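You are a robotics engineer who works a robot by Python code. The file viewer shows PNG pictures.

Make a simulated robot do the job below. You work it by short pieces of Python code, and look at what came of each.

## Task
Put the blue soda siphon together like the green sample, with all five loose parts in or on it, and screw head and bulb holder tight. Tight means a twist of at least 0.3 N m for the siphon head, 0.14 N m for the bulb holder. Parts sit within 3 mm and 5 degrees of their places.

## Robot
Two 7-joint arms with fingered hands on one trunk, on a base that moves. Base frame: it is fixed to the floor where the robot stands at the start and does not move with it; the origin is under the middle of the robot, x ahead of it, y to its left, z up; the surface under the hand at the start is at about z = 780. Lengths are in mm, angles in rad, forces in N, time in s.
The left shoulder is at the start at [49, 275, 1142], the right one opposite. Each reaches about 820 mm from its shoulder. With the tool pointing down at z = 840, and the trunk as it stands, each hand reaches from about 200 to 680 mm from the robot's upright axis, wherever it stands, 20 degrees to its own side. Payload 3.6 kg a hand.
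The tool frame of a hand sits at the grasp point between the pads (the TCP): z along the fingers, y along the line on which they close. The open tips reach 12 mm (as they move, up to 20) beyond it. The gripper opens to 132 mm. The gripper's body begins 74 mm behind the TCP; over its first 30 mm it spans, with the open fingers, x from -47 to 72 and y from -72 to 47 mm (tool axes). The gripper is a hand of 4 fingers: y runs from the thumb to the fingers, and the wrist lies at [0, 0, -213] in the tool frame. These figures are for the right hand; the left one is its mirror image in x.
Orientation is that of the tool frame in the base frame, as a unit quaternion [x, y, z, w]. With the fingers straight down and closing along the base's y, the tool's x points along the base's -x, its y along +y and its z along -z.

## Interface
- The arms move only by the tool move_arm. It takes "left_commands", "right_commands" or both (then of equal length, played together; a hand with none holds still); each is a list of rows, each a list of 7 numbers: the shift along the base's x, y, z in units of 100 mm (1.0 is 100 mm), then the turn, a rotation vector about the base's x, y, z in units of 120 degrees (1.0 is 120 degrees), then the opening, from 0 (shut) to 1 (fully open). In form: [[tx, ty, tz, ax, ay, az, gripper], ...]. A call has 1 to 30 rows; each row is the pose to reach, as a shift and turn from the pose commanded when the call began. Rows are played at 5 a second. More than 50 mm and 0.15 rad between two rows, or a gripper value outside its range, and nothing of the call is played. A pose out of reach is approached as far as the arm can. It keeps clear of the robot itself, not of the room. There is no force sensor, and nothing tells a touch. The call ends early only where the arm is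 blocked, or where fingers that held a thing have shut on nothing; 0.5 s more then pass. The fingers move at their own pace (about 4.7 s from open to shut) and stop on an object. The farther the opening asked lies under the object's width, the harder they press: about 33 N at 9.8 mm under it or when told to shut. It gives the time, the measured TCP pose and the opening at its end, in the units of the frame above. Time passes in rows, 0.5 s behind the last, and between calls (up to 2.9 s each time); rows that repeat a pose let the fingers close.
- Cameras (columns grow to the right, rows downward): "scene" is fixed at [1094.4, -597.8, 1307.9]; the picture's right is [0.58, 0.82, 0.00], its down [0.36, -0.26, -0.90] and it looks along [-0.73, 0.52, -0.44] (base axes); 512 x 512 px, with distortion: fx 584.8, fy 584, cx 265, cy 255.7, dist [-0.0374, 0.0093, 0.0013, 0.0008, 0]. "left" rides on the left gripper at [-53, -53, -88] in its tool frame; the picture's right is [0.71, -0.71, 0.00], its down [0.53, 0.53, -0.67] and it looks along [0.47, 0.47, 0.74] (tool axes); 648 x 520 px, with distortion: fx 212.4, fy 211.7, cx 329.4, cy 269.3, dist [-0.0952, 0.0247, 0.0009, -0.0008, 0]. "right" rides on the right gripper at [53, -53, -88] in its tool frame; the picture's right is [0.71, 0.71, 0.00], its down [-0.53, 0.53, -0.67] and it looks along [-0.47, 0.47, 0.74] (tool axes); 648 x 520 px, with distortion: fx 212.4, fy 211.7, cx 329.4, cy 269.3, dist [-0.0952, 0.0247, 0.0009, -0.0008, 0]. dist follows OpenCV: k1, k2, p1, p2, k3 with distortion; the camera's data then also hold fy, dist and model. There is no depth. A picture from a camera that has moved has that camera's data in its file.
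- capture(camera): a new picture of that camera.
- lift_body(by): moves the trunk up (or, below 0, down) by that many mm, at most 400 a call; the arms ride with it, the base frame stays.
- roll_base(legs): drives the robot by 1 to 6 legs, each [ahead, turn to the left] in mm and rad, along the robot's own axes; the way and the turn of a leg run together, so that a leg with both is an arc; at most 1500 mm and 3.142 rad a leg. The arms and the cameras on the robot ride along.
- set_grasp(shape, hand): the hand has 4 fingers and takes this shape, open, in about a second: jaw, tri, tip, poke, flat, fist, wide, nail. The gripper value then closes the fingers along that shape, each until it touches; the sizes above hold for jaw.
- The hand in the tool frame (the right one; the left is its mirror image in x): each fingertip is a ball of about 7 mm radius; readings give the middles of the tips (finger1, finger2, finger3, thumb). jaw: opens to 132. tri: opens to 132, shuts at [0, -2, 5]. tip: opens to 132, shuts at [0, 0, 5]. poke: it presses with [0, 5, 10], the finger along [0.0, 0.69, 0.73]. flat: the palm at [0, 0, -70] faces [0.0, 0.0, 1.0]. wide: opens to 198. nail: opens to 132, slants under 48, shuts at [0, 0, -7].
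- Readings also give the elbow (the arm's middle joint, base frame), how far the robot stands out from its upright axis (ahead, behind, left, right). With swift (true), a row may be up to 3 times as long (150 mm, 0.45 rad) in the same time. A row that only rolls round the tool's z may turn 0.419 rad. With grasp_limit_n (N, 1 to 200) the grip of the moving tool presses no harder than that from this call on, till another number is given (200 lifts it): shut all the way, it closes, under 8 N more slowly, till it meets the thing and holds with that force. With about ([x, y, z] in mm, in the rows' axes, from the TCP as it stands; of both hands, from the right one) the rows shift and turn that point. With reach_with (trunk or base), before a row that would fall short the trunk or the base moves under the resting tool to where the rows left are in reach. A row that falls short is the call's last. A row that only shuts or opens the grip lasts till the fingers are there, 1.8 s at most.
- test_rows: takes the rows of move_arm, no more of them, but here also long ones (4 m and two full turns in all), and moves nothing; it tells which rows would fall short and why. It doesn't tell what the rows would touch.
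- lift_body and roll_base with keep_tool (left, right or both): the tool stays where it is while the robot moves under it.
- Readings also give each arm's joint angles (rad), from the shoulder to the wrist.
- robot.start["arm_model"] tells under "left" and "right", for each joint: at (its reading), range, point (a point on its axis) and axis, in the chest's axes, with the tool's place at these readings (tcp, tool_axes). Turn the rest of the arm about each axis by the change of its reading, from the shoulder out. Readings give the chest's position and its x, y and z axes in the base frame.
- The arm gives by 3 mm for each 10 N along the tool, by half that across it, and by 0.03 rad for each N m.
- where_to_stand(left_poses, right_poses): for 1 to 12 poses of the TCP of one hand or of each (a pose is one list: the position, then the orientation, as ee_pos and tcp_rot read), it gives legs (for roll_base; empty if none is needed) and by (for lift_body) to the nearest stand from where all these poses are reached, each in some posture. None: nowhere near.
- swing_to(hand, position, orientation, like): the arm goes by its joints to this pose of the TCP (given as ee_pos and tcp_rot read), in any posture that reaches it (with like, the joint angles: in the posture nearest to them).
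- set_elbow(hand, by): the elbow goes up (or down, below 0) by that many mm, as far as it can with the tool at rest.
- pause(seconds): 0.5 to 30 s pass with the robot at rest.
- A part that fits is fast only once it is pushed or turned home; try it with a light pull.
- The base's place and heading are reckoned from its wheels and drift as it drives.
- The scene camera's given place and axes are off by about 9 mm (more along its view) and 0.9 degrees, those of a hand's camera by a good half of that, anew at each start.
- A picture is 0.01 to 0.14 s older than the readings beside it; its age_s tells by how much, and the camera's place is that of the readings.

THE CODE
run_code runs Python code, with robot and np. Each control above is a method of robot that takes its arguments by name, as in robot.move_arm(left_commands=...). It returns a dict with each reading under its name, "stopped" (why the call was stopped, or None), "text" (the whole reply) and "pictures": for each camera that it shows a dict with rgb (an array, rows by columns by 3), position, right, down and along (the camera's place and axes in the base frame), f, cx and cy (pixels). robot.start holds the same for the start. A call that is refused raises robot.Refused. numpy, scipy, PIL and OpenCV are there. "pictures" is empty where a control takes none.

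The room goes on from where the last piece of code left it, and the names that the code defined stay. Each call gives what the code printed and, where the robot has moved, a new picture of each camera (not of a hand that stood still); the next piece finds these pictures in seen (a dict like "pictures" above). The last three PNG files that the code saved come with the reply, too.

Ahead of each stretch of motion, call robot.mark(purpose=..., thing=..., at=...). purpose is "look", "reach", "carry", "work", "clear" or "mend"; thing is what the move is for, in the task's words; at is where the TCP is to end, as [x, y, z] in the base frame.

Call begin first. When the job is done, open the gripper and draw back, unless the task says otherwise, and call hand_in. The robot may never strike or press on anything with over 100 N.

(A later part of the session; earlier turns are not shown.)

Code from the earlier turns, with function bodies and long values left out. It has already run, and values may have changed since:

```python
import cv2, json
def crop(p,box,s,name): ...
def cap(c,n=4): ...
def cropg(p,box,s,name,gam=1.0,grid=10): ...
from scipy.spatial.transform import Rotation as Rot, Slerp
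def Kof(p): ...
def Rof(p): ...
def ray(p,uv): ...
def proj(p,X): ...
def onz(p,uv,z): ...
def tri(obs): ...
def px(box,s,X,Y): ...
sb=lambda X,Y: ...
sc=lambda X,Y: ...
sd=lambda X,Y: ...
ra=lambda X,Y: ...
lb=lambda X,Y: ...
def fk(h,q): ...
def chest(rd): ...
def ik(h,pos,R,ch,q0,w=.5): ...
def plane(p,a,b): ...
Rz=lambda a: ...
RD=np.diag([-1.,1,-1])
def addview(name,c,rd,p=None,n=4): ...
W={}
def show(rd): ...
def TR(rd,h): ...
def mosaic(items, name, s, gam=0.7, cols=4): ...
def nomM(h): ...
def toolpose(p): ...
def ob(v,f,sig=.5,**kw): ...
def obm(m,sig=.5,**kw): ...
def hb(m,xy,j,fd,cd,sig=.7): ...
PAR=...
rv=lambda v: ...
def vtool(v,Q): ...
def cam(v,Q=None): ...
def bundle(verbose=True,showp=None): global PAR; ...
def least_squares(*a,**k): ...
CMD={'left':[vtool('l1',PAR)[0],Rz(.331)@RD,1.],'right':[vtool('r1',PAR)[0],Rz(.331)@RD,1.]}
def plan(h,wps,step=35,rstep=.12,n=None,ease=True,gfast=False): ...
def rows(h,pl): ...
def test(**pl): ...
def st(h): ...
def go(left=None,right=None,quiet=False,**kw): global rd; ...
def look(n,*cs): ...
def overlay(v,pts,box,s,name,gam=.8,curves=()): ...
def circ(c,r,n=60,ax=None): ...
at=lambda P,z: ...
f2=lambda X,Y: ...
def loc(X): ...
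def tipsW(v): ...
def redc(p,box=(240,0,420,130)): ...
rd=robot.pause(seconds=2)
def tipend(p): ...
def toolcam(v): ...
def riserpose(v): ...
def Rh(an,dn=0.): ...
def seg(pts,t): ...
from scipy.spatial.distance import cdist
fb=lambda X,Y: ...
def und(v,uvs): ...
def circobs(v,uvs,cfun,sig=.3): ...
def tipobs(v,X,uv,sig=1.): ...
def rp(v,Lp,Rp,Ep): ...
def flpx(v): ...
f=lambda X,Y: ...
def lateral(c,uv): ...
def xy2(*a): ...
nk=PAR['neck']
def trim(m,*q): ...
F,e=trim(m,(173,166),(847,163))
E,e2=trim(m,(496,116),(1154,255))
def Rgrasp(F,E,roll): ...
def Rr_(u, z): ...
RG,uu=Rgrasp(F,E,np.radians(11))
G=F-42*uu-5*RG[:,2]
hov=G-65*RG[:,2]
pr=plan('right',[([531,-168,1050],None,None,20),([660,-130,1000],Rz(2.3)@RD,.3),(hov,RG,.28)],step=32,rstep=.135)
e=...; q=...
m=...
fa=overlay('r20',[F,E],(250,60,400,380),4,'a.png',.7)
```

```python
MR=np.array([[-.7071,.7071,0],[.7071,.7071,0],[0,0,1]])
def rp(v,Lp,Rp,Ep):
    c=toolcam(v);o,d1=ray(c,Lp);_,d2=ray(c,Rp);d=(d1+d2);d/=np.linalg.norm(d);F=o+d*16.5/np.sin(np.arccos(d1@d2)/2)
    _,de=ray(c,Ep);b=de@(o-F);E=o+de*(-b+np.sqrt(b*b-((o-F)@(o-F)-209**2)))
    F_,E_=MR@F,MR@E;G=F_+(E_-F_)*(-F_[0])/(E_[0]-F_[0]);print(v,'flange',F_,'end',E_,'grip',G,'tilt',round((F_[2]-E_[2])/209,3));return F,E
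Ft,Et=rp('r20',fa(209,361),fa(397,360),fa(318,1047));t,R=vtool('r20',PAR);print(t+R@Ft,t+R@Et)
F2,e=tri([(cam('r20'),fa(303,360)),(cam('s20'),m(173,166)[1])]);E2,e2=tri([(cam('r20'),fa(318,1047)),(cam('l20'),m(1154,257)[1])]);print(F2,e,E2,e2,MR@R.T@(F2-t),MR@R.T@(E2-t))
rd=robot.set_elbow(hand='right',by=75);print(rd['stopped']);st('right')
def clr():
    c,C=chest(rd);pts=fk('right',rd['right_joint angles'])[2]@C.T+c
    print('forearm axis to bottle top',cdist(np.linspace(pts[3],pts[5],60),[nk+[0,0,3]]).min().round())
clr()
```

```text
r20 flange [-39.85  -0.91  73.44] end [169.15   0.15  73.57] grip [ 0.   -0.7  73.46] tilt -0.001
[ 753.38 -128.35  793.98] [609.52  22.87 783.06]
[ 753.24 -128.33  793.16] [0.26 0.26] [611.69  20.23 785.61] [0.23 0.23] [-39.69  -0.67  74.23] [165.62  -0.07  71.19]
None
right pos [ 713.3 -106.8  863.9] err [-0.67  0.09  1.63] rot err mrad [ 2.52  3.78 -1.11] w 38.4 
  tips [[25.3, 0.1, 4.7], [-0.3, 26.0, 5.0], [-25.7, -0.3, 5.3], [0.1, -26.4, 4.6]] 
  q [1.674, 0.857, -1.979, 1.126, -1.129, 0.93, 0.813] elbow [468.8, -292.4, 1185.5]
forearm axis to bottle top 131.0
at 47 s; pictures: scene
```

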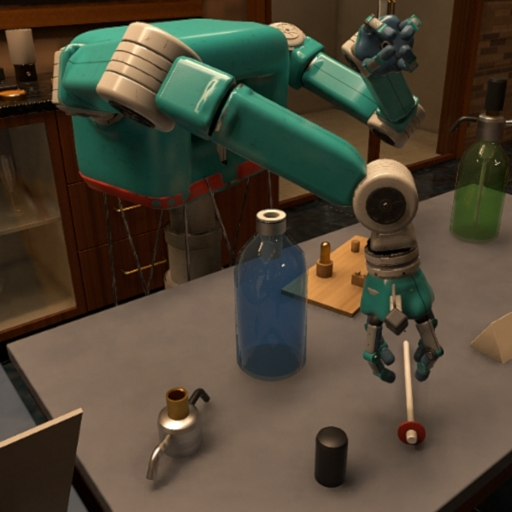

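```python
zt_=RG[:,2];lat=RG@MR[1];ax=RG@MR[0]
c=CMD['right'][0]-.5*lat
go(right=plan('right',[(c+36*zt_,None,.24)],n=3,ease=False),quiet=True);clr();st('right')
cc,C=chest(rd);pts=fk('right',rd['right_joint angles'])[2]@C.T+cc
if cdist(np.linspace(pts[3],pts[5],60),[nk+[0,0,3]]).min()>98:
    go(right=plan('right',[(c+66*zt_,None,.2)],n=3,ease=False));clr()
look(21,'right','scene');fa=overlay('r21',[],(250,90,400,380),4,'a.png',.7)
```

```text
forearm axis to bottle top 107.0
right pos [ 720.8 -102.9  829.2] err [0.13 0.35 2.12] rot err mrad [-0.26  6.62 -1.23] w 32.5 
  tips [[22.4, -0.4, 5.2], [0.0, 23.2, 5.1], [-21.4, 0.0, 4.0], [0.3, -21.7, 4.5]] 
  q [1.595, 0.792, -1.963, 1.026, -1.129, 0.902, 0.778] elbow [471.6, -275.3, 1158.3]
t 50.2 chest [30.3, -9.8, 1118.8] {"right joints allow a turn about the tool's z of": [2.443, -3.665]}
right pos [ 725.7 -100.9  798.9] err [-0.26 -0.39  1.22] rot err mrad [ 1.29  2.33 -2.73] w 27.4 
  tips [[20.0, -0.1, 5.6], [0.3, 20.3, 4.3], [-19.7, -0.6, 5.1], [-0.1, -19.9, 4.7]] 
  q [1.531, 0.733, -1.95, 0.929, -1.124, 0.883, 0.738] elbow [469.2, -268.3, 1135.1]
forearm axis to bottle top 87.0
at 50 s; pictures: scene, right, a.png
```

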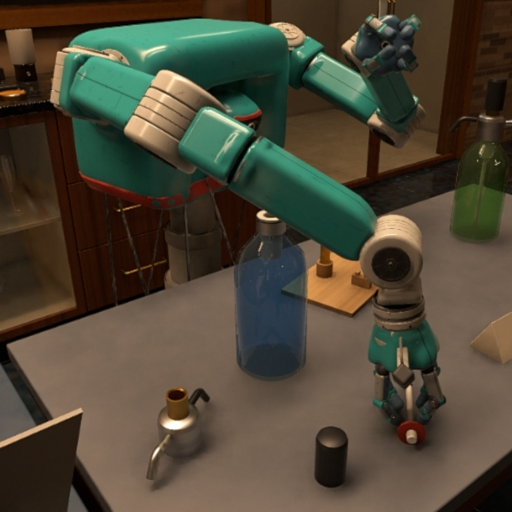

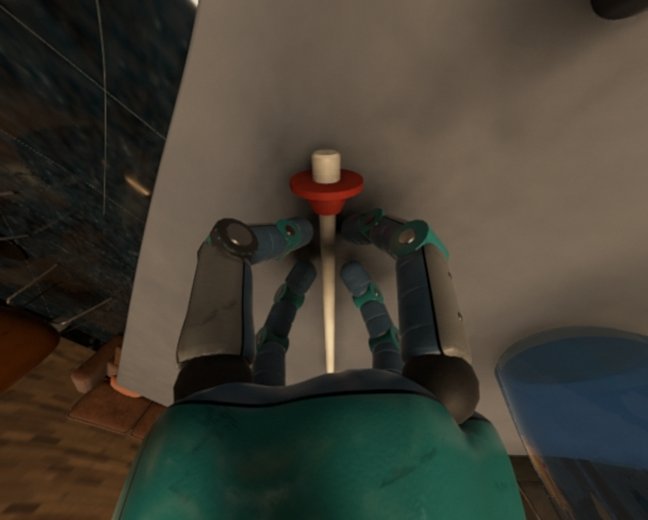

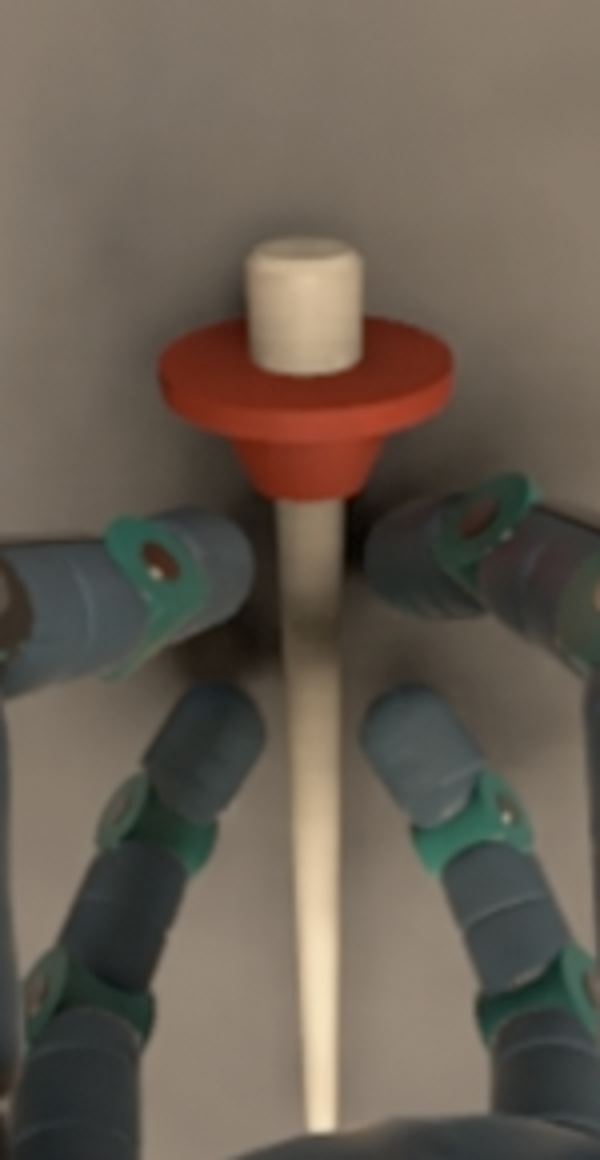

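```python
def flange(v,Lp,Rp,r=16.5):
    c=toolcam(v);o,d1=ray(c,Lp);_,d2=ray(c,Rp);d=(d1+d2);d/=np.linalg.norm(d);return o+d*r/np.sin(np.arccos(d1@d2)/2)
def flsub(v,box):
    a=W[v]['rgb'][box[1]:box[3],box[0]:box[2]].astype(float);g=a[...,0]-1.25*a[...,1]
    m=(a[...,0]/(a[...,1]+3)>2.3)&(a[...,0]>45)&(a[...,0]/(a[...,2]+3)>2.5);m=cv2.morphologyEx(m.astype(np.uint8),cv2.MORPH_OPEN,np.ones((2,2)))
    n,lab,stt,_=cv2.connectedComponentsWithStats(m);m=lab==1+np.argmax(stt[1:,4]);xs=np.where(m.any(0))[0];out=[]
    for i,sg in((xs[0],1),(xs[-1],-1)):
        y=np.where(m[:,i+sg])[0].mean();row=g[int(round(y))-1:int(round(y))+2].mean(0);ii=i+sg*np.arange(-6,6);p=row[ii]
        w=(p[3:9]-p[:3].mean())/(p[9:].mean()-p[:3].mean());out.append((box[0]+i+sg*(2.5-w.sum()),box[1]+y))
    return out
for v,b in(('r20',(280,120,380,200)),('r21',(275,150,380,220))):
    LR=flsub(v,b);Ft=flange(v,*LR);t,R=vtool(v,PAR);print(np.array(LR).ravel(),MR@Ft,t+R@Ft,t)
print(MR@flange('r21',fa(159,380),fa(454,376)))
for v in('l2','l4','l9'):
    LR=flsub(v,(255,0,400,90));Ft=flange(v,*LR);t,R=vtool(v,PAR);print(v,Ft,t+R@Ft)
t,R=vtool('r21',PAR)
for zt0 in(779.3,780): print(MR@R.T@(onz(cam('r21'),fa(306.5,378),zt0+16.5)-t),MR@R.T@(onz(cam('s20'),m(173,166)[1],zt0+16.5)-t))
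overlay('s21',tipsW('r21'),(365,370,455,455),11,'b.png',.55);
```

```text
[302.11 151.   348.66 150.  ] [-39.02  -0.84  74.6 ] [ 752.96 -127.68  792.79] [ 712.9  -106.79  863.83]
[289.73 184.5  362.96 184.  ] [-39.29   0.11   5.66] [ 753.39 -128.88  795.23] [ 725.55 -100.8   798.7 ]
[-39.62   0.01   5.06]
l2 [-63.36 -62.    76.02] [467.67  39.3  809.31]
l4 [-57.38 -60.1    9.12] [467.86  34.69 812.61]
l9 [-58.32 -58.96   5.81] [467.16  36.35 812.54]
[-39.49  -0.01   5.11] [-41.82   0.38   5.16]
[-39.74  -0.01   4.41] [-42.64   0.36   4.5 ]
at 50 s; pictures: b.png
```

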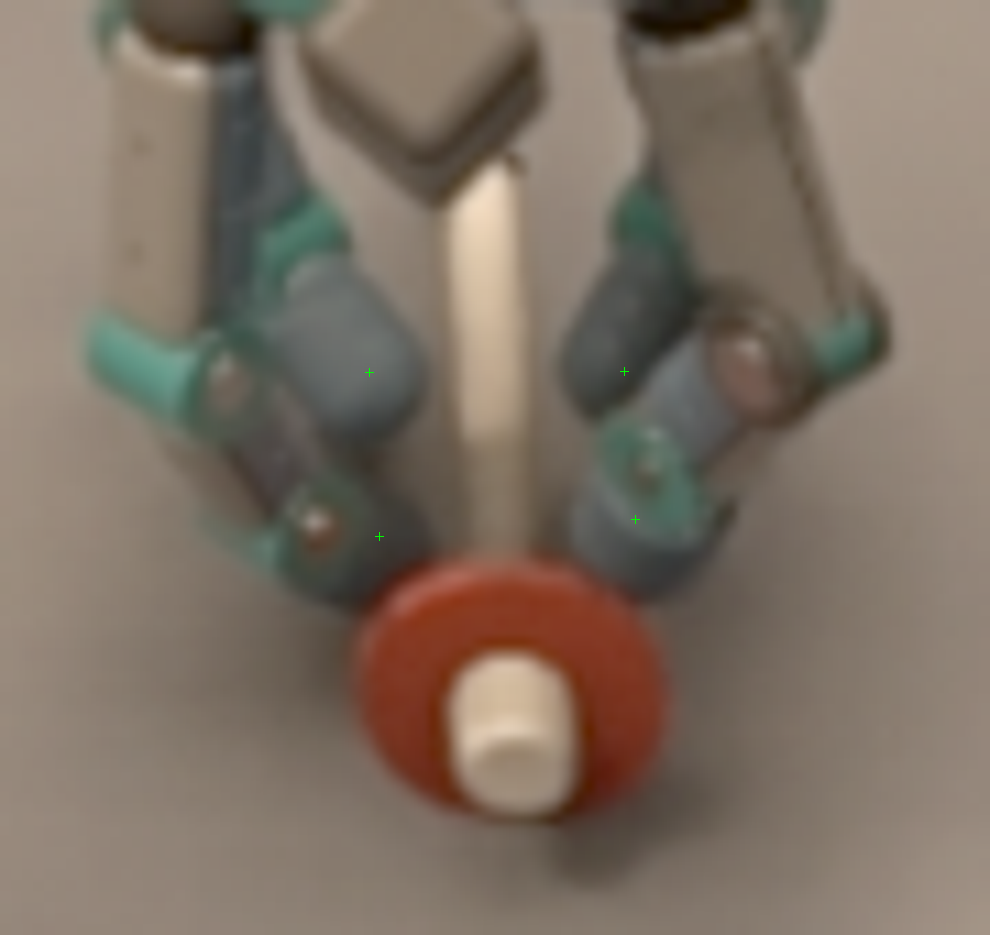

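```python
c=CMD['right'][0].copy()
go(right=[(c,RG,.097)],grasp_limit_n=4);look(22,'right')
go(right=[(c+[0,0,z],RG,.097) for z in(3,8,13)]);look(23,'right','scene','left')
for v in('r21','r22','r23'):print(MR@flange(v,*flsub(v,(275,150,380,220))))
m=mosaic([(W['r21'],280,140,100,240),(W['r22'],280,140,100,240),(W['r23'],280,140,100,240)],'a.png',4,.6,cols=3)
an=1.0;RU=Rr_(np.array([0,0,1.]),np.array([np.cos(an),np.sin(an),0]));SL=Slerp([0,1],Rot.from_matrix([RG,RU]))
top=at(nk,1010+169+17)-5*RU[:,2]
pr=plan('right',[([718,-104,880],SL(.1).as_matrix(),None),([630,-135,1130],SL(.68).as_matrix(),None),([556,-160,1200],SL(.94).as_matrix(),None),(top,RU,None,25)],step=38,rstep=.135)
print(len(pr));test(right=pr)
q=np.array(rd['right_joint angles'])
for p in pr:
    q,e,pts=ik('right',p[0],p[1],chest(rd),q);En=p[0]+p[1]@(MR.T@[169,0,5])
    print(q,round(e,1),pts[3].round(),cdist(seg(pts,p[0]),[nk+[0,0,3]]).min().round(),'end',En.round(),np.linalg.norm((En-nk)[:2]).round())
```

```text
t 51.5 chest [30.3, -9.8, 1118.8] {"right joints allow a turn about the tool's z of": [2.443, -3.665]}
right pos [ 725.5 -100.7  798.6] err [-0.46 -0.19  0.92] rot err mrad [ 1.29  2.33 -2.73] w 17.7 
  tips [[12.0, -0.1, 4.1], [-0.4, 13.0, 4.4], [-12.3, 0.0, 3.3], [0.4, -12.9, 3.3]] 
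  q [1.529, 0.731, -1.95, 0.929, -1.124, 0.883, 0.738] elbow [469.6, -266.9, 1137.9]
t 52.6 chest [30.3, -9.8, 1118.8] {"right joints allow a turn about the tool's z of": [2.443, -3.665]}
right pos [ 725.5 -100.8  813.5] err [-0.46 -0.29  2.82] rot err mrad [ 1.29  2.33 -2.73] w 17.6 
  tips [[12.0, -0.1, 4.1], [-0.4, 13.0, 4.4], [-12.3, 0.0, 3.3], [0.4, -12.9, 3.3]] 
  q [1.555, 0.75, -1.948, 0.953, -1.124, 0.899, 0.749] elbow [471.1, -268.7, 1144.5]
[-39.29   0.11   5.66]
[-39.24  -1.5    3.92]
[-39.33  -1.52   3.38]
20
every row is in reach
right fingertips at the last pose, as now bent (base frame): [[532.0, -174.0, 1206.0], [532.0, -175.0, 1189.0], [517.0, -165.0, 1189.0], [517.0, -165.0, 1207.0]]
[ 1.56  0.76 -1.96  0.98 -1.14  0.88  0.76] 0.0 [ 471. -271. 1147.] 97.0 end [609.  21. 801.] 208.0
[ 1.61  0.81 -1.98  1.08 -1.19  0.84  0.8 ] 0.0 [ 469. -282. 1166.] 108.0 end [604.  16. 814.] 202.0
[ 1.69  0.88 -2.01  1.23 -1.27  0.79  0.85] 0.0 [ 464. -298. 1193.] 122.0 end [597.   9. 834.] 191.0
[ 1.78  0.97 -2.05  1.39 -1.39  0.73  0.92] 0.0 [ 454. -317. 1222.] 132.0 end [587.  -3. 855.] 177.0
[ 1.86  1.05 -2.08  1.54 -1.54  0.68  0.99] 0.0 [ 442. -337. 1245.] 131.0 end [578. -16. 873.] 162.0
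[ 1.93  1.13 -2.1   1.67 -1.71  0.65  1.05] 0.0 [ 429. -358. 1262.] 125.0 end [570. -29. 890.] 147.0
[ 1.98  1.21 -2.1   1.78 -1.87  0.63  1.1 ] 0.0 [ 414. -380. 1273.] 123.0 end [563. -42. 905.] 132.0
[ 2.01  1.3  -2.08  1.89 -2.01  0.62  1.11] 0.0 [ 399. -403. 1278.] 123.0 end [558. -56. 920.] 118.0
[ 2.04  1.38 -2.07  1.98 -2.13  0.61  1.11] 0.0 [ 384. -425. 1279.] 126.0 end [554. -69. 934.] 104.0
[ 2.06  1.47 -2.05  2.05 -2.24  0.59  1.08] 0.0 [ 368. -446. 1278.] 132.0 end [552. -82. 948.] 91.0
[ 2.08  1.55 -2.03  2.12 -2.34  0.55  1.04] 0.0 [ 351. -466. 1274.] 139.0 end [550. -94. 961.] 79.0
[ 2.09  1.64 -2.02  2.17 -2.42  0.5   0.99] 0.0 [ 334. -484. 1268.] 148.0 end [ 550. -106.  973.] 68.0
[ 2.1   1.72 -2.01  2.22 -2.5   0.43  0.94] 0.0 [ 316. -500. 1260.] 156.0 end [ 551. -117.  985.] 58.0
[ 2.12  1.8  -2.    2.25 -2.53  0.35  0.85] 0.0 [ 297. -516. 1251.] 169.0 end [ 550. -128. 1000.] 48.0
[ 2.15  1.89 -2.    2.28 -2.53  0.26  0.73] 0.0 [ 277. -529. 1241.] 182.0 end [ 548. -138. 1016.] 39.0
[ 2.13  1.97 -1.97  2.31 -2.49  0.15  0.59] 0.0 [ 257. -541. 1229.] 191.0 end [ 545. -147. 1028.] 29.0
[ 2.13  2.05 -1.99  2.33 -2.56  0.03  0.53] 0.0 [ 238. -550. 1217.] 193.0 end [ 541. -156. 1031.] 21.0
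[ 2.1   2.11 -1.97  2.37 -2.6  -0.04  0.5 ] 0.0 [ 222. -557. 1208.] 190.0 end [ 533. -163. 1030.] 10.0
[ 2.09  2.15 -1.98  2.39 -2.62 -0.08  0.48] 0.0 [ 211. -560. 1202.] 188.0 end [ 527. -167. 1028.] 2.0
[ 2.09  2.17 -1.98  2.39 -2.63 -0.1   0.47] 0.0 [ 207. -561. 1199.] 187.0 end [ 525. -169. 1027.] 0.0
at 53 s; pictures: scene, right, a.png
```

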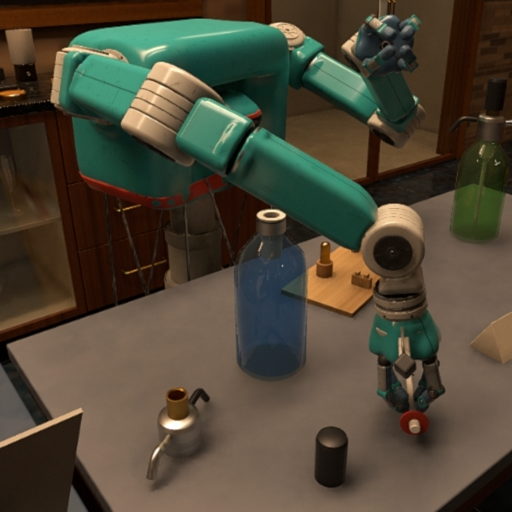

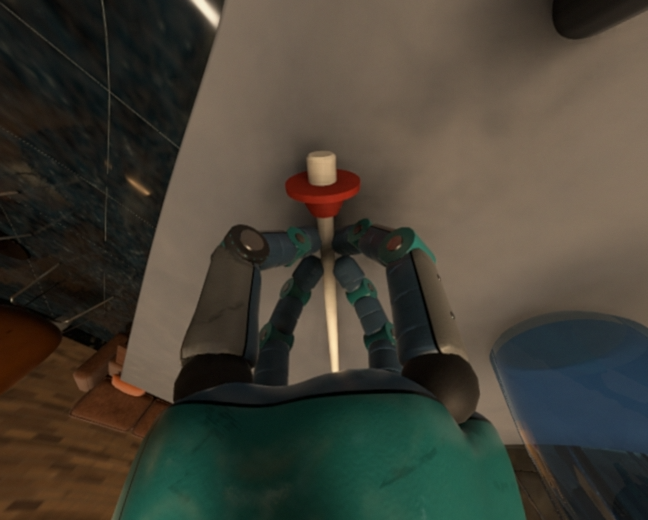

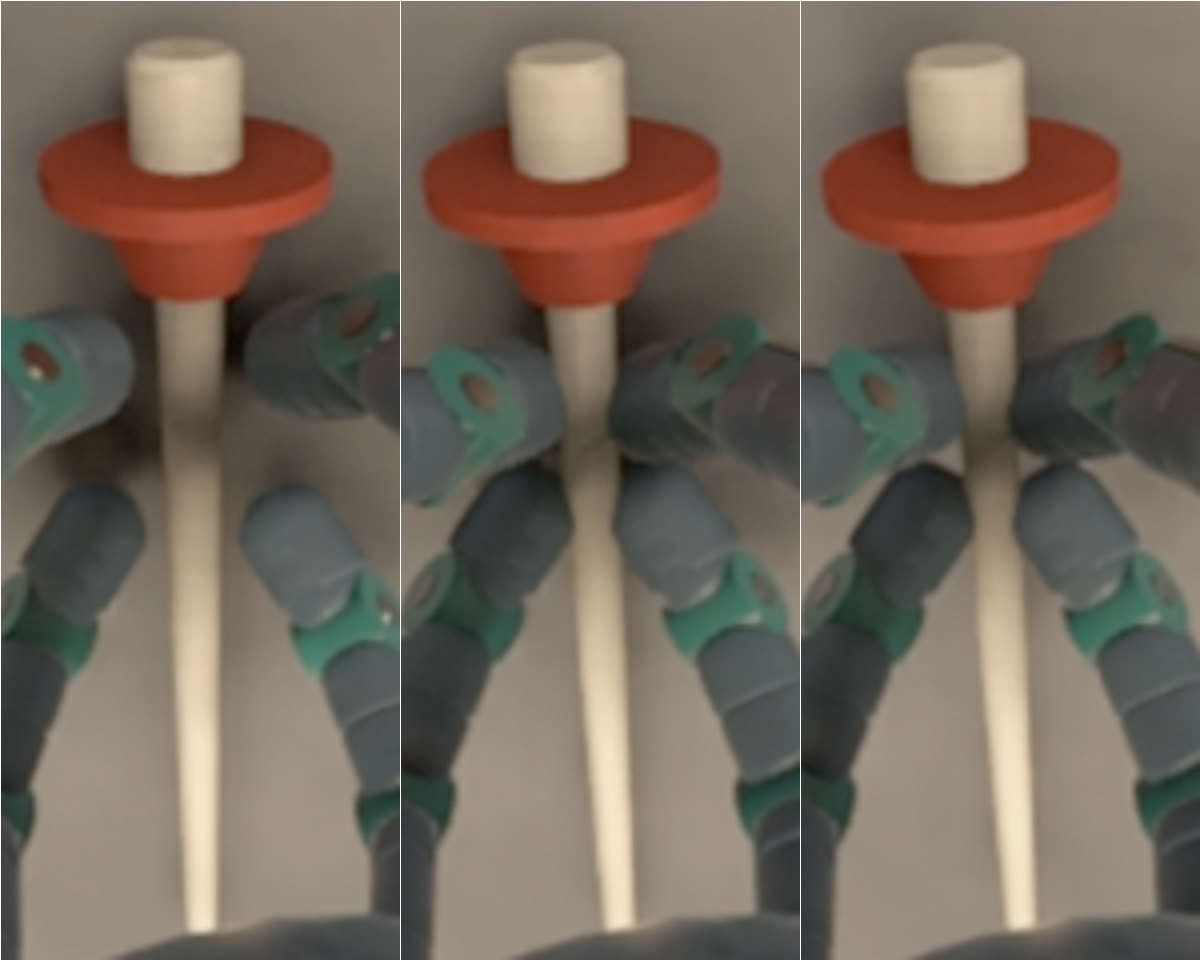

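```python
an=1.3;RU=Rr_(np.array([0,0,1.]),np.array([np.cos(an),np.sin(an),0]))
dt=MR.T@np.array([169,5.5,7.]);dt/=np.linalg.norm(dt)
def align(R,d_tool,dw=np.array([0,0,-1.])):
    a=R@d_tool;x=np.cross(a,dw);return Rot.from_rotvec(x/np.linalg.norm(x)*np.arccos(a@dw)).as_matrix()@R
RU=align(RU,dt);SL=Slerp([0,1],Rot.from_matrix([RG,RU]))
top=at(nk,1010+169+16)-4.5*RU[:,2]
pr=plan('right',[([720,-104,880],SL(.13).as_matrix(),None),([645,-128,1150],SL(.7).as_matrix(),None),([570,-154,1208],SL(.93).as_matrix(),None),(top,RU,None,25)],step=38,rstep=.138)
print(len(pr));dn=[(top-[0,0,z],RU,.097) for z in(40,80,120,155)];test(right=pr+dn)
q=np.array(rd['right_joint angles'])
for p in pr+dn:
    q,e,pts=ik('right',p[0],p[1],chest(rd),q);En=p[0]+p[1]@(MR.T@[169,5,10])
    print(q,round(e,1),pts[3].round(),'end',En.round(),np.linalg.norm((En-nk)[:2]).round())
```

```text
21
every row is in reach
right fingertips at the last pose, as now bent (base frame): [[533.0, -171.0, 1050.0], [533.0, -172.0, 1032.0], [516.0, -167.0, 1034.0], [516.0, -167.0, 1051.0]]
[ 1.56  0.76 -1.96  0.98 -1.14  0.88  0.75] 0.0 [ 471. -272. 1146.] end [607.  18. 794.] 203.0
[ 1.6   0.81 -1.97  1.08 -1.19  0.83  0.78] 0.0 [ 469. -283. 1162.] end [602.  12. 804.] 197.0
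[ 1.66  0.89 -2.    1.22 -1.26  0.76  0.81] 0.0 [ 464. -301. 1185.] end [595.   3. 820.] 186.0
[ 1.73  0.97 -2.03  1.37 -1.38  0.68  0.84] 0.0 [ 456. -322. 1210.] end [587. -10. 839.] 171.0
[ 1.8   1.06 -2.05  1.5  -1.5   0.61  0.87] 0.0 [ 445. -344. 1231.] end [579. -23. 859.] 156.0
[ 1.86  1.14 -2.06  1.62 -1.62  0.56  0.88] 0.0 [ 432. -365. 1247.] end [573. -36. 878.] 141.0
[ 1.9   1.23 -2.05  1.71 -1.72  0.52  0.87] 0.0 [ 418. -387. 1258.] end [569. -49. 897.] 128.0
[ 1.94  1.31 -2.04  1.79 -1.8   0.47  0.82] 0.0 [ 402. -409. 1265.] end [565. -62. 916.] 114.0
[ 1.98  1.39 -2.03  1.85 -1.84  0.43  0.75] 0.0 [ 387. -429. 1269.] end [563. -74. 935.] 102.0
[ 2.01  1.47 -2.03  1.9  -1.85  0.37  0.64] 0.0 [ 371. -447. 1271.] end [562. -86. 952.] 91.0
[ 2.05  1.54 -2.04  1.94 -1.81  0.3   0.49] 0.0 [ 356. -463. 1271.] end [563. -97. 968.] 81.0
[ 2.07  1.6  -2.03  1.97 -1.66  0.23  0.23] 0.0 [ 341. -477. 1268.] end [ 564. -107.  983.] 73.0
[ 1.98  1.68 -1.9   1.99 -1.37  0.2  -0.18] 0.0 [ 330. -492. 1256.] end [ 565. -117.  996.] 66.0
[ 1.78  1.74 -1.65  2.   -0.98  0.21 -0.68] 0.0 [ 319. -507. 1241.] end [ 566. -125. 1008.] 60.0
[ 1.58  1.8  -1.42  2.02 -0.57  0.24 -1.18] 0.0 [ 305. -519. 1232.] end [ 563. -135. 1022.] 51.0
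[ 1.48  1.86 -1.31  2.04 -0.16  0.3  -1.66] 0.0 [ 288. -528. 1231.] end [ 557. -144. 1034.] 41.0
[ 1.46  1.91 -1.32  2.05  0.15  0.4  -2.06] 0.0 [ 273. -534. 1233.] end [ 552. -152. 1040.] 32.0
[ 1.47  1.97 -1.36  2.09  0.3   0.47 -2.27] 0.0 [ 257. -540. 1234.] end [ 542. -159. 1038.] 19.0
[ 1.47  2.01 -1.4   2.12  0.38  0.53 -2.41] 0.0 [ 244. -544. 1235.] end [ 532. -165. 1033.] 8.0
[ 1.47  2.04 -1.43  2.14  0.41  0.57 -2.48] 0.0 [ 236. -546. 1235.] end [ 526. -169. 1028.] 1.0
[ 1.47  2.04 -1.44  2.15  0.43  0.58 -2.51] 0.0 [ 234. -547. 1235.] end [ 524. -170. 1026.] 2.0
[ 1.44  2.02 -1.54  2.17  0.54  0.59 -2.73] 0.0 [ 241. -546. 1231.] end [ 524. -170.  986.] 2.0
[ 1.39  1.98 -1.63  2.17  0.64  0.62 -2.94] 0.0 [ 253. -544. 1227.] end [ 524. -170.  946.] 2.0
[ 2.22  1.95 -2.57  2.13  0.58  0.63 -3.  ] 7.9 [ 261. -543. 1217.] end [ 524. -170.  906.] 2.0
[-0.03  1.73 -0.28  2.09  0.54  0.57 -3.  ] 0.0 [ 266. -555. 1158.] end [ 524. -170.  871.] 2.0
at 53 s; pictures: scene
```

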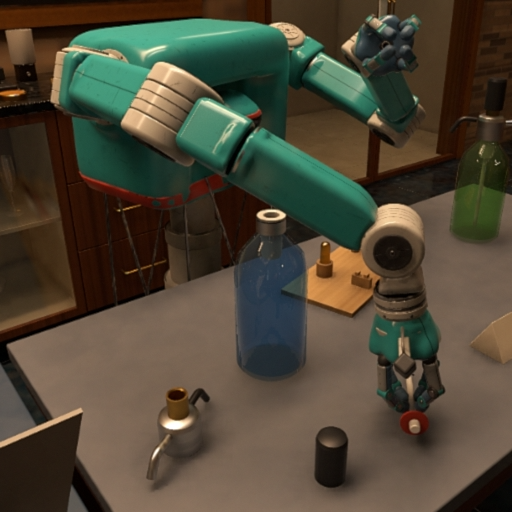

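```python
a0=np.arctan2(uu[1],uu[0]);an=1.4
def Ryp(fr,p):
    a=a0+(an-a0)*fr;h=np.array([np.cos(a),np.sin(a),0]);p=np.radians(p);Z=np.array([0,0,1.])
    return Rr_(h*np.cos(p)+Z*np.sin(p),h*np.sin(p)-Z*np.cos(p))
RU=align(Ryp(1,90),dt);top=at(nk,1010+169+16)-4.5*RU[:,2]
pr=plan('right',[([718,-104,885],Rz(.2)@RG,None),([680,-114,1090],Ryp(.52,30),None),([625,-134,1178],Ryp(.85,55),None),([562,-157,1203],Ryp(.98,80),None),(top,RU,None,25)],step=38,rstep=.138)
print(len(pr));dn=[(top-[0,0,z],RU,.097) for z in(40,80,120,155)];test(right=pr+dn)
q=np.array(rd['right_joint angles'])
for p in pr+dn:
    q,e,pts=ik('right',p[0],p[1],chest(rd),q);En=p[0]+p[1]@(MR.T@[169,5,10])
    print(q,round(e,1),pts[3].round(),'end',En.round(),np.linalg.norm((En-nk)[:2]).round())
```

```text
26
every row is in reach
right fingertips at the last pose, as now bent (base frame): [[534.0, -171.0, 1050.0], [534.0, -171.0, 1032.0], [516.0, -168.0, 1034.0], [516.0, -167.0, 1051.0]]
[ 1.55  0.75 -1.95  0.95 -1.13  0.9   0.73] 0.0 [ 471. -269. 1144.] end [606.  18. 795.] 204.0
[ 1.58  0.78 -1.94  0.99 -1.13  0.91  0.71] 0.0 [ 470. -275. 1153.] end [601.  13. 809.] 197.0
[ 1.61  0.82 -1.93  1.03 -1.12  0.94  0.65] 0.0 [ 469. -283. 1168.] end [592.   4. 831.] 186.0
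[ 1.66  0.86 -1.91  1.07 -1.11  0.99  0.57] 0.0 [ 466. -293. 1184.] end [580.  -8. 860.] 170.0
[ 1.73  0.92 -1.91  1.17 -1.16  1.    0.53] 0.0 [ 460. -304. 1207.] end [568. -26. 882.] 149.0
[ 1.79  0.97 -1.92  1.26 -1.21  1.    0.48] 0.0 [ 453. -315. 1228.] end [558. -45. 902.] 128.0
[ 1.86  1.02 -1.92  1.34 -1.26  1.02  0.41] 0.0 [ 444. -325. 1247.] end [550. -65. 921.] 106.0
[ 1.91  1.06 -1.91  1.41 -1.3   1.03  0.34] 0.0 [ 436. -336. 1262.] end [545. -86. 939.] 85.0
[ 1.96  1.1  -1.91  1.47 -1.34  1.04  0.26] 0.0 [ 427. -346. 1275.] end [ 543. -107.  956.] 64.0
[ 2.01  1.14 -1.9   1.52 -1.37  1.04  0.17] 0.0 [ 418. -357. 1285.] end [ 543. -128.  972.] 44.0
[ 2.04  1.19 -1.88  1.58 -1.4   1.05  0.08] 0.0 [ 409. -367. 1292.] end [ 545. -149.  986.] 28.0
[ 2.07  1.24 -1.87  1.63 -1.42  1.03 -0.02] 0.0 [ 400. -381. 1297.] end [ 549. -168.  998.] 24.0
[ 2.08  1.32 -1.83  1.69 -1.41  0.97 -0.14] 0.0 [ 389. -403. 1295.] end [ 554. -179. 1006.] 31.0
[ 2.07  1.39 -1.8   1.73 -1.38  0.91 -0.27] 0.0 [ 378. -424. 1290.] end [ 560. -190. 1014.] 41.0
[ 2.05  1.47 -1.76  1.77 -1.32  0.86 -0.42] 0.0 [ 367. -442. 1284.] end [ 567. -198. 1020.] 51.0
[ 2.02  1.53 -1.71  1.79 -1.23  0.81 -0.6 ] 0.0 [ 356. -458. 1277.] end [ 573. -205. 1025.] 60.0
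[ 1.98  1.59 -1.66  1.81 -1.11  0.77 -0.81] 0.0 [ 347. -472. 1269.] end [ 580. -210. 1030.] 68.0
[ 1.93  1.64 -1.61  1.81 -0.96  0.74 -1.03] 0.0 [ 338. -484. 1261.] end [ 585. -214. 1033.] 75.0
[ 1.86  1.7  -1.56  1.84 -0.78  0.68 -1.25] 0.0 [ 325. -498. 1252.] end [ 586. -208. 1033.] 72.0
[ 1.79  1.77 -1.52  1.87 -0.56  0.64 -1.49] 0.0 [ 311. -510. 1245.] end [ 581. -199. 1034.] 63.0
[ 1.72  1.82 -1.5   1.9  -0.29  0.62 -1.78] 0.0 [ 297. -521. 1239.] end [ 574. -189. 1035.] 53.0
[ 1.66  1.87 -1.51  1.93 -0.    0.65 -2.09] 0.0 [ 284. -529. 1235.] end [ 565. -179. 1035.] 41.0
[ 1.64  1.92 -1.53  1.98  0.16  0.67 -2.26] 0.0 [ 270. -535. 1233.] end [ 549. -174. 1033.] 25.0
[ 1.63  1.96 -1.57  2.03  0.27  0.69 -2.37] 0.0 [ 258. -540. 1232.] end [ 536. -172. 1029.] 11.0
[ 1.62  1.99 -1.59  2.05  0.33  0.71 -2.44] 0.0 [ 251. -543. 1231.] end [ 527. -171. 1027.] 3.0
[ 1.62  1.99 -1.6   2.06  0.35  0.71 -2.46] 0.0 [ 249. -544. 1231.] end [ 524. -170. 1026.] 2.0
[ 1.57  1.97 -1.67  2.08  0.44  0.72 -2.65] 0.0 [ 255. -543. 1228.] end [ 524. -170.  986.] 2.0
[ 1.51  1.93 -1.74  2.09  0.52  0.74 -2.84] 0.0 [ 266. -540. 1223.] end [ 524. -170.  946.] 2.0
[ 1.27  1.88 -1.62  2.07  0.6   0.76 -3.  ] 0.0 [ 281. -537. 1215.] end [ 524. -170.  906.] 2.0
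[ 0.43  1.79 -0.79  2.03  0.54  0.73 -3.  ] 0.0 [ 285. -544. 1178.] end [ 524. -170.  871.] 2.0
at 53 s; pictures: scene
```

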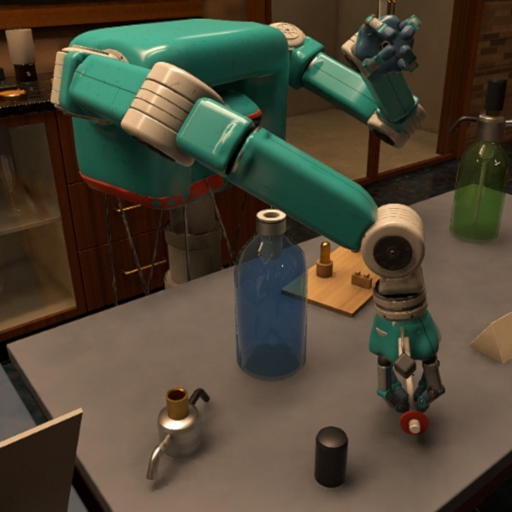

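```python
pr=plan('right',[([720,-104,885],Rz(.12)@RG,None),([688,-113,1100],Ryp(.33,34),None),([632,-132,1188],Ryp(.72,60),None),([565,-156,1206],Ryp(.95,81),None),(top,RU,None,25)],step=40,rstep=.14)
print(len(pr));test(right=pr+dn)
q=np.array(rd['right_joint angles'])
for p in pr:
    q,e,pts=ik('right',p[0],p[1],chest(rd),q);En=p[0]+p[1]@(MR.T@[169,5,12])
    print(q,round(e,1),pts[3].round(),'end',En.round(),np.linalg.norm((En-nk)[:2]).round())
```

```text
25
every row is in reach
right fingertips at the last pose, as now bent (base frame): [[534.0, -171.0, 1050.0], [534.0, -171.0, 1032.0], [516.0, -168.0, 1034.0], [516.0, -167.0, 1051.0]]
[ 1.56  0.75 -1.95  0.95 -1.13  0.9   0.74] 0.0 [ 471. -269. 1144.] end [607.  18. 793.] 204.0
[ 1.58  0.78 -1.94  0.99 -1.13  0.92  0.72] 0.0 [ 470. -274. 1154.] end [603.  15. 808.] 200.0
[ 1.62  0.82 -1.93  1.03 -1.12  0.95  0.69] 0.0 [ 468. -282. 1170.] end [597.   9. 833.] 192.0
[ 1.68  0.87 -1.93  1.09 -1.12  0.99  0.65] 0.0 [ 465. -292. 1192.] end [588.  -0. 865.] 180.0
[ 1.79  0.92 -1.96  1.21 -1.21  1.01  0.66] 0.0 [ 456. -300. 1224.] end [577. -17. 890.] 161.0
[ 1.9   0.96 -1.98  1.31 -1.29  1.04  0.65] 0.0 [ 445. -307. 1254.] end [568. -35. 918.] 141.0
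[ 2.    1.   -2.    1.4  -1.35  1.08  0.62] 0.0 [ 433. -314. 1280.] end [561. -54. 945.] 121.0
[ 2.08  1.03 -2.01  1.47 -1.42  1.11  0.58] 0.0 [ 420. -322. 1301.] end [557. -74. 970.] 100.0
[ 2.15  1.06 -2.01  1.55 -1.49  1.13  0.54] 0.0 [ 408. -330. 1317.] end [555. -95. 989.] 80.0
[ 2.2   1.12 -2.02  1.64 -1.55  1.1   0.5 ] 0.0 [ 397. -346. 1325.] end [ 555. -114. 1000.] 63.0
[ 2.23  1.21 -2.    1.73 -1.6   1.04  0.43] 0.0 [ 385. -372. 1326.] end [ 556. -128. 1009.] 51.0
[ 2.25  1.3  -1.99  1.8  -1.64  0.96  0.34] 0.0 [ 373. -397. 1323.] end [ 558. -142. 1017.] 43.0
[ 2.26  1.39 -1.97  1.86 -1.66  0.89  0.24] 0.0 [ 361. -420. 1317.] end [ 562. -155. 1023.] 40.0
[ 2.26  1.47 -1.95  1.91 -1.66  0.8   0.11] 0.0 [ 350. -442. 1308.] end [ 568. -166. 1028.] 43.0
[ 2.25  1.55 -1.94  1.95 -1.62  0.71 -0.05] 0.0 [ 338. -461. 1298.] end [ 573. -176. 1032.] 49.0
[ 2.23  1.62 -1.92  1.98 -1.53  0.62 -0.25] 0.0 [ 327. -478. 1286.] end [ 579. -184. 1035.] 56.0
[ 2.19  1.7  -1.89  1.99 -1.38  0.53 -0.5 ] 0.0 [ 316. -494. 1274.] end [ 583. -187. 1036.] 61.0
[ 2.12  1.76 -1.84  2.   -1.11  0.44 -0.83] 0.0 [ 304. -507. 1261.] end [ 583. -184. 1036.] 60.0
[ 2.02  1.82 -1.77  2.   -0.72  0.41 -1.27] 0.0 [ 294. -518. 1249.] end [ 580. -181. 1037.] 57.0
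[ 1.94  1.87 -1.74  2.   -0.31  0.45 -1.73] 0.0 [ 284. -526. 1242.] end [ 575. -177. 1038.] 51.0
[ 1.9   1.9  -1.75  1.99  0.01  0.54 -2.1 ] 0.0 [ 276. -531. 1237.] end [ 567. -172. 1037.] 42.0
[ 1.89  1.94 -1.78  2.01  0.16  0.61 -2.26] 0.0 [ 266. -537. 1233.] end [ 551. -169. 1034.] 26.0
[ 1.88  1.97 -1.81  2.04  0.25  0.66 -2.36] 0.0 [ 257. -541. 1229.] end [ 537. -169. 1030.] 12.0
[ 1.87  1.99 -1.83  2.05  0.29  0.7  -2.42] 0.0 [ 251. -544. 1227.] end [ 528. -168. 1027.] 3.0
[ 1.87  2.   -1.84  2.06  0.3   0.71 -2.43] 0.0 [ 249. -545. 1226.] end [ 525. -168. 1026.] 1.0
at 53 s; pictures: scene
```

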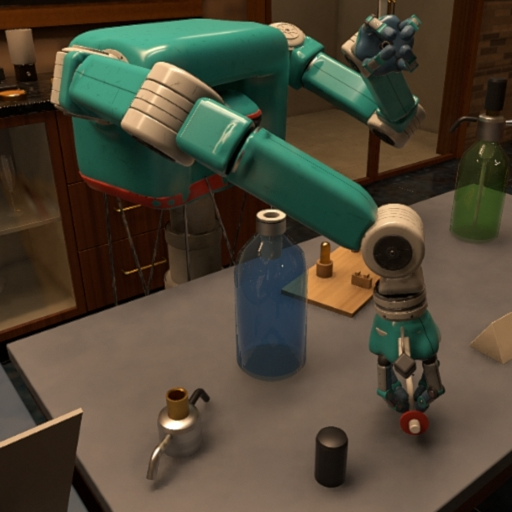

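```python
pr=plan('right',[([722,-104,885],Rz(.12)@RG,None),([698,-111,1105],Ryp(.33,34),None),([638,-130,1193],Ryp(.72,60),None),([567,-156,1207],Ryp(.95,81),None),(top,RU,None,25)],step=40,rstep=.14)
robot.mark(purpose='carry',thing='riser tube',at=[525,-173,1040])
go(right=pr);look(24,'right','scene','left')
t,R=vtool('r24',PAR);En=t+R@(MR.T@[169,5.5,10]);st_=nk+[0,0,3.5]
fs=overlay('s24',[En],(225,130,320,250),8,'a.png',.7,curves=[circ(st_,18.3)])
q=proj(cam('l24'),En)[0].astype(int);print(q)
fl=overlay('l24',[En],(q[0]-50,q[1]-70,q[0]+50,q[1]+40),8,'b.png',.7,curves=[circ(st_,18.3)])
fr=overlay('r24',[En],(270,140,390,400),4,'c.png',.7,curves=[circ(st_,18.3)])
```

```text
t 58.0 chest [29.5, -9.7, 1117.7] {"right joints allow a turn about the tool's z of": [5.411, -0.524]}
right pos [ 524.6 -174.7 1197.1] err [ 0.26 -1.45  1.91] rot err mrad [-0.64  3.92 -0.47] w 17.1 
  tips [[12.0, -0.1, 4.1], [-0.4, 13.0, 4.4], [-12.3, 0.0, 3.3], [0.4, -12.9, 3.3]] 
  q [1.737, 1.998, -1.695, 2.054, 0.316, 0.716, -2.421] elbow [245.5, -546.0, 1224.8]
[445 329]
at 58 s; pictures: scene, right, a.png, b.png, c.png
```

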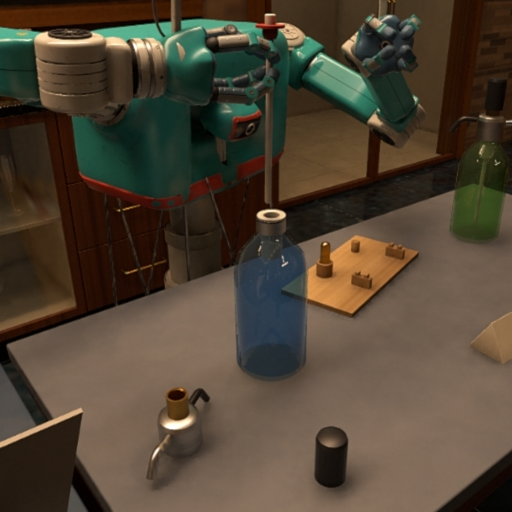

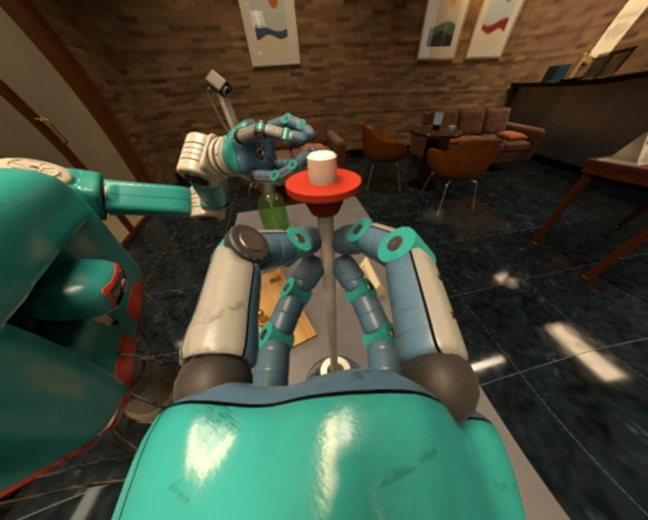

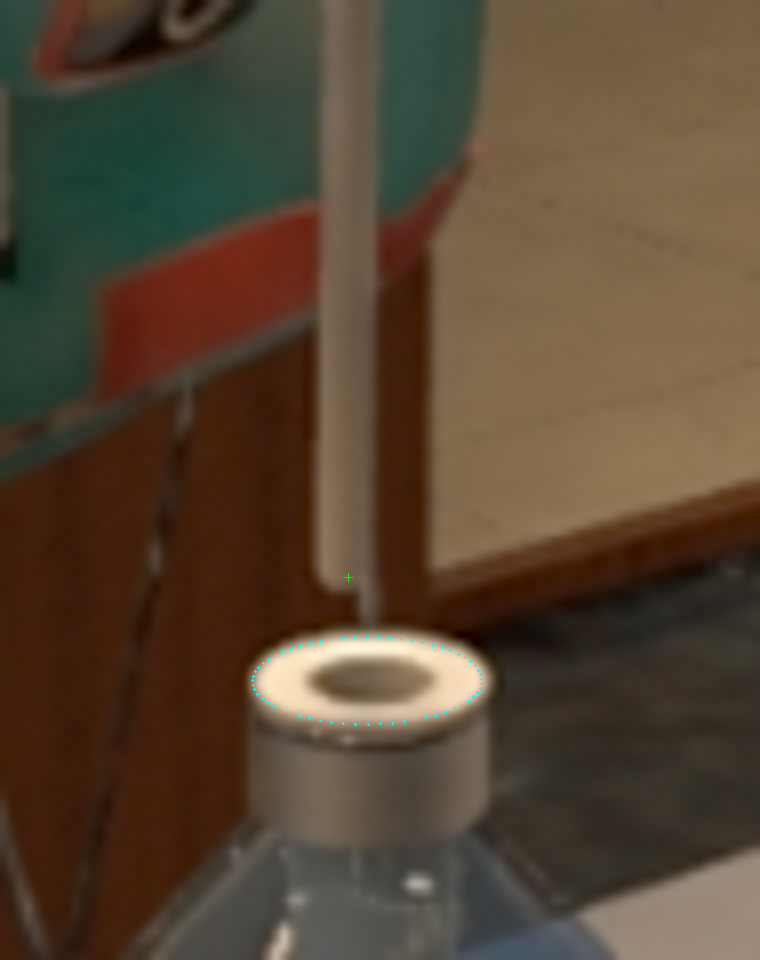

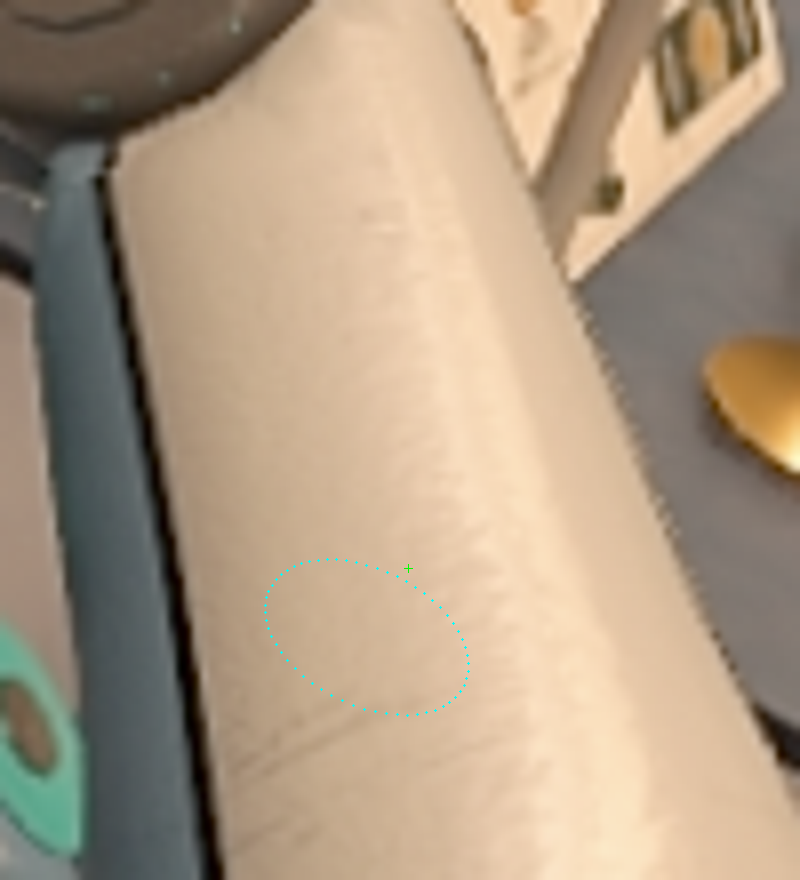

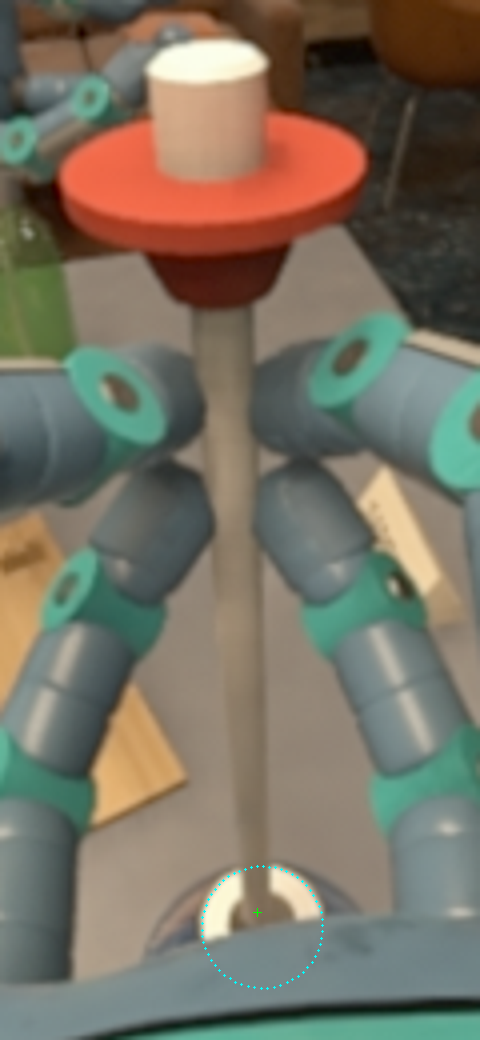

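```python
c1,c2=cam('r24'),cam('s24')
e=xy2((c1,fr(258,915)),(c2,fs(345,575)));h=xy2((c1,fr(262,925)),(c2,fs(372,680)));print(e,h,t+R@[0,0,4])
d=np.r_[h-e,0];d2=np.r_[h-(t+R@[0,0,4])[:2],0]
pr=plan('right',[(top+d-[0,0,10],None,None,8),(top+d-[0,0,28],None,None,12),(at(top+d2,1040.5),None,None,20)])
go(right=pr);look(25,'right','scene')
fs=overlay('s25',[],(195,140,320,280),7,'a.png',.7)
```

```text
[ 523.61 -172.01] [ 525.13 -167.9 ] [ 524.5  -170.32 1196.72]
t 63.6 chest [30.0, -8.7, 1114.8] {"right joints allow a turn about the tool's z of": [6.109, -1.396]}
right pos [ 526.1 -171.4 1042. ] err [ 1.12 -0.57  1.5 ] rot err mrad [-0.64  3.92 -0.47] w 17.5 
  tips [[12.0, -0.1, 4.1], [-0.4, 13.0, 4.4], [-12.3, 0.0, 3.3], [0.4, -12.9, 3.3]] 
  q [0.016, 1.625, -0.223, 2.012, 0.208, 0.649, -2.683] elbow [270.1, -553.4, 1124.0]
at 64 s; pictures: scene, right, a.png
```

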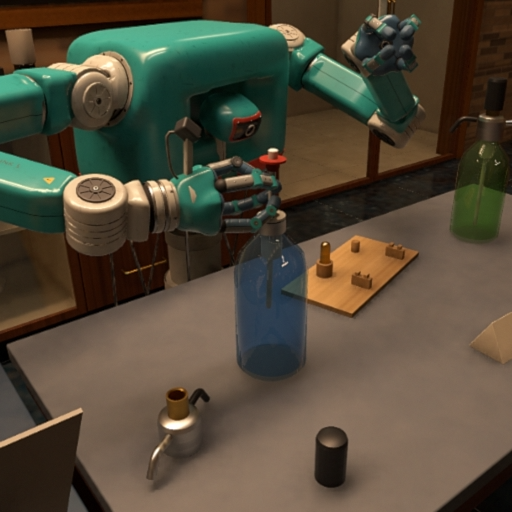

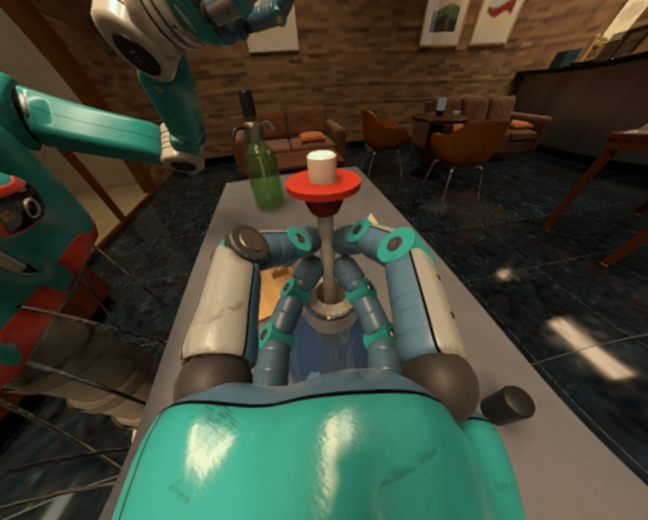

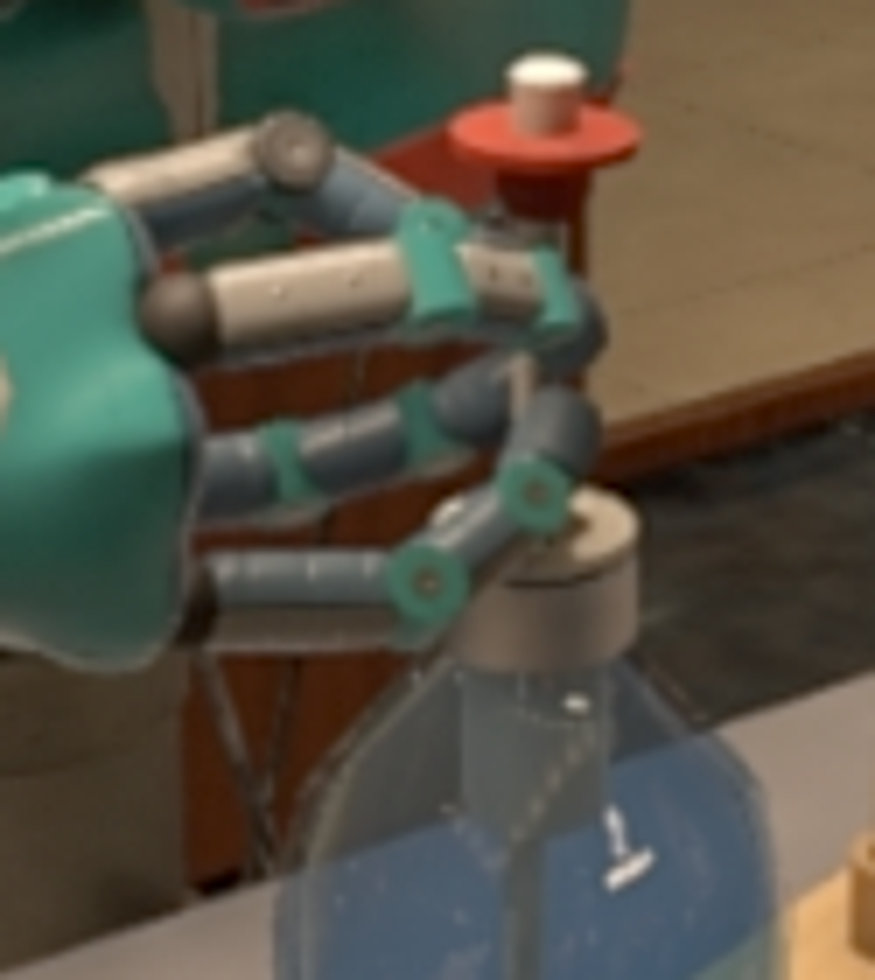

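```python
robot.mark(purpose='clear',thing='riser tube',at=[525,-171,1042])
go(right=[(CMD['right'][0],CMD['right'][1],.47)]);look(26,'right','scene')
fs=overlay('s26',[],(215,170,320,380),6,'a.png',.7)
fr=overlay('r26',[],(270,240,390,380),6,'b.png',.7)
```

```text
t 65.0 chest [30.0, -8.6, 1114.8] {"right joints allow a turn about the tool's z of": [6.109, -1.396]}
right pos [ 526.  -171.3 1042.2] err [ 1.02 -0.47  1.7 ] rot err mrad [-0.28  4.48  2.77] w 60.6 
  tips [[36.8, 0.5, 4.7], [-0.8, 37.6, 6.2], [-36.6, 0.3, 4.8], [-0.7, -36.4, 5.3]] 
  q [0.016, 1.627, -0.223, 2.012, 0.208, 0.649, -2.681] elbow [269.5, -555.2, 1126.6]
at 66 s; pictures: scene, right, a.png, b.png
```

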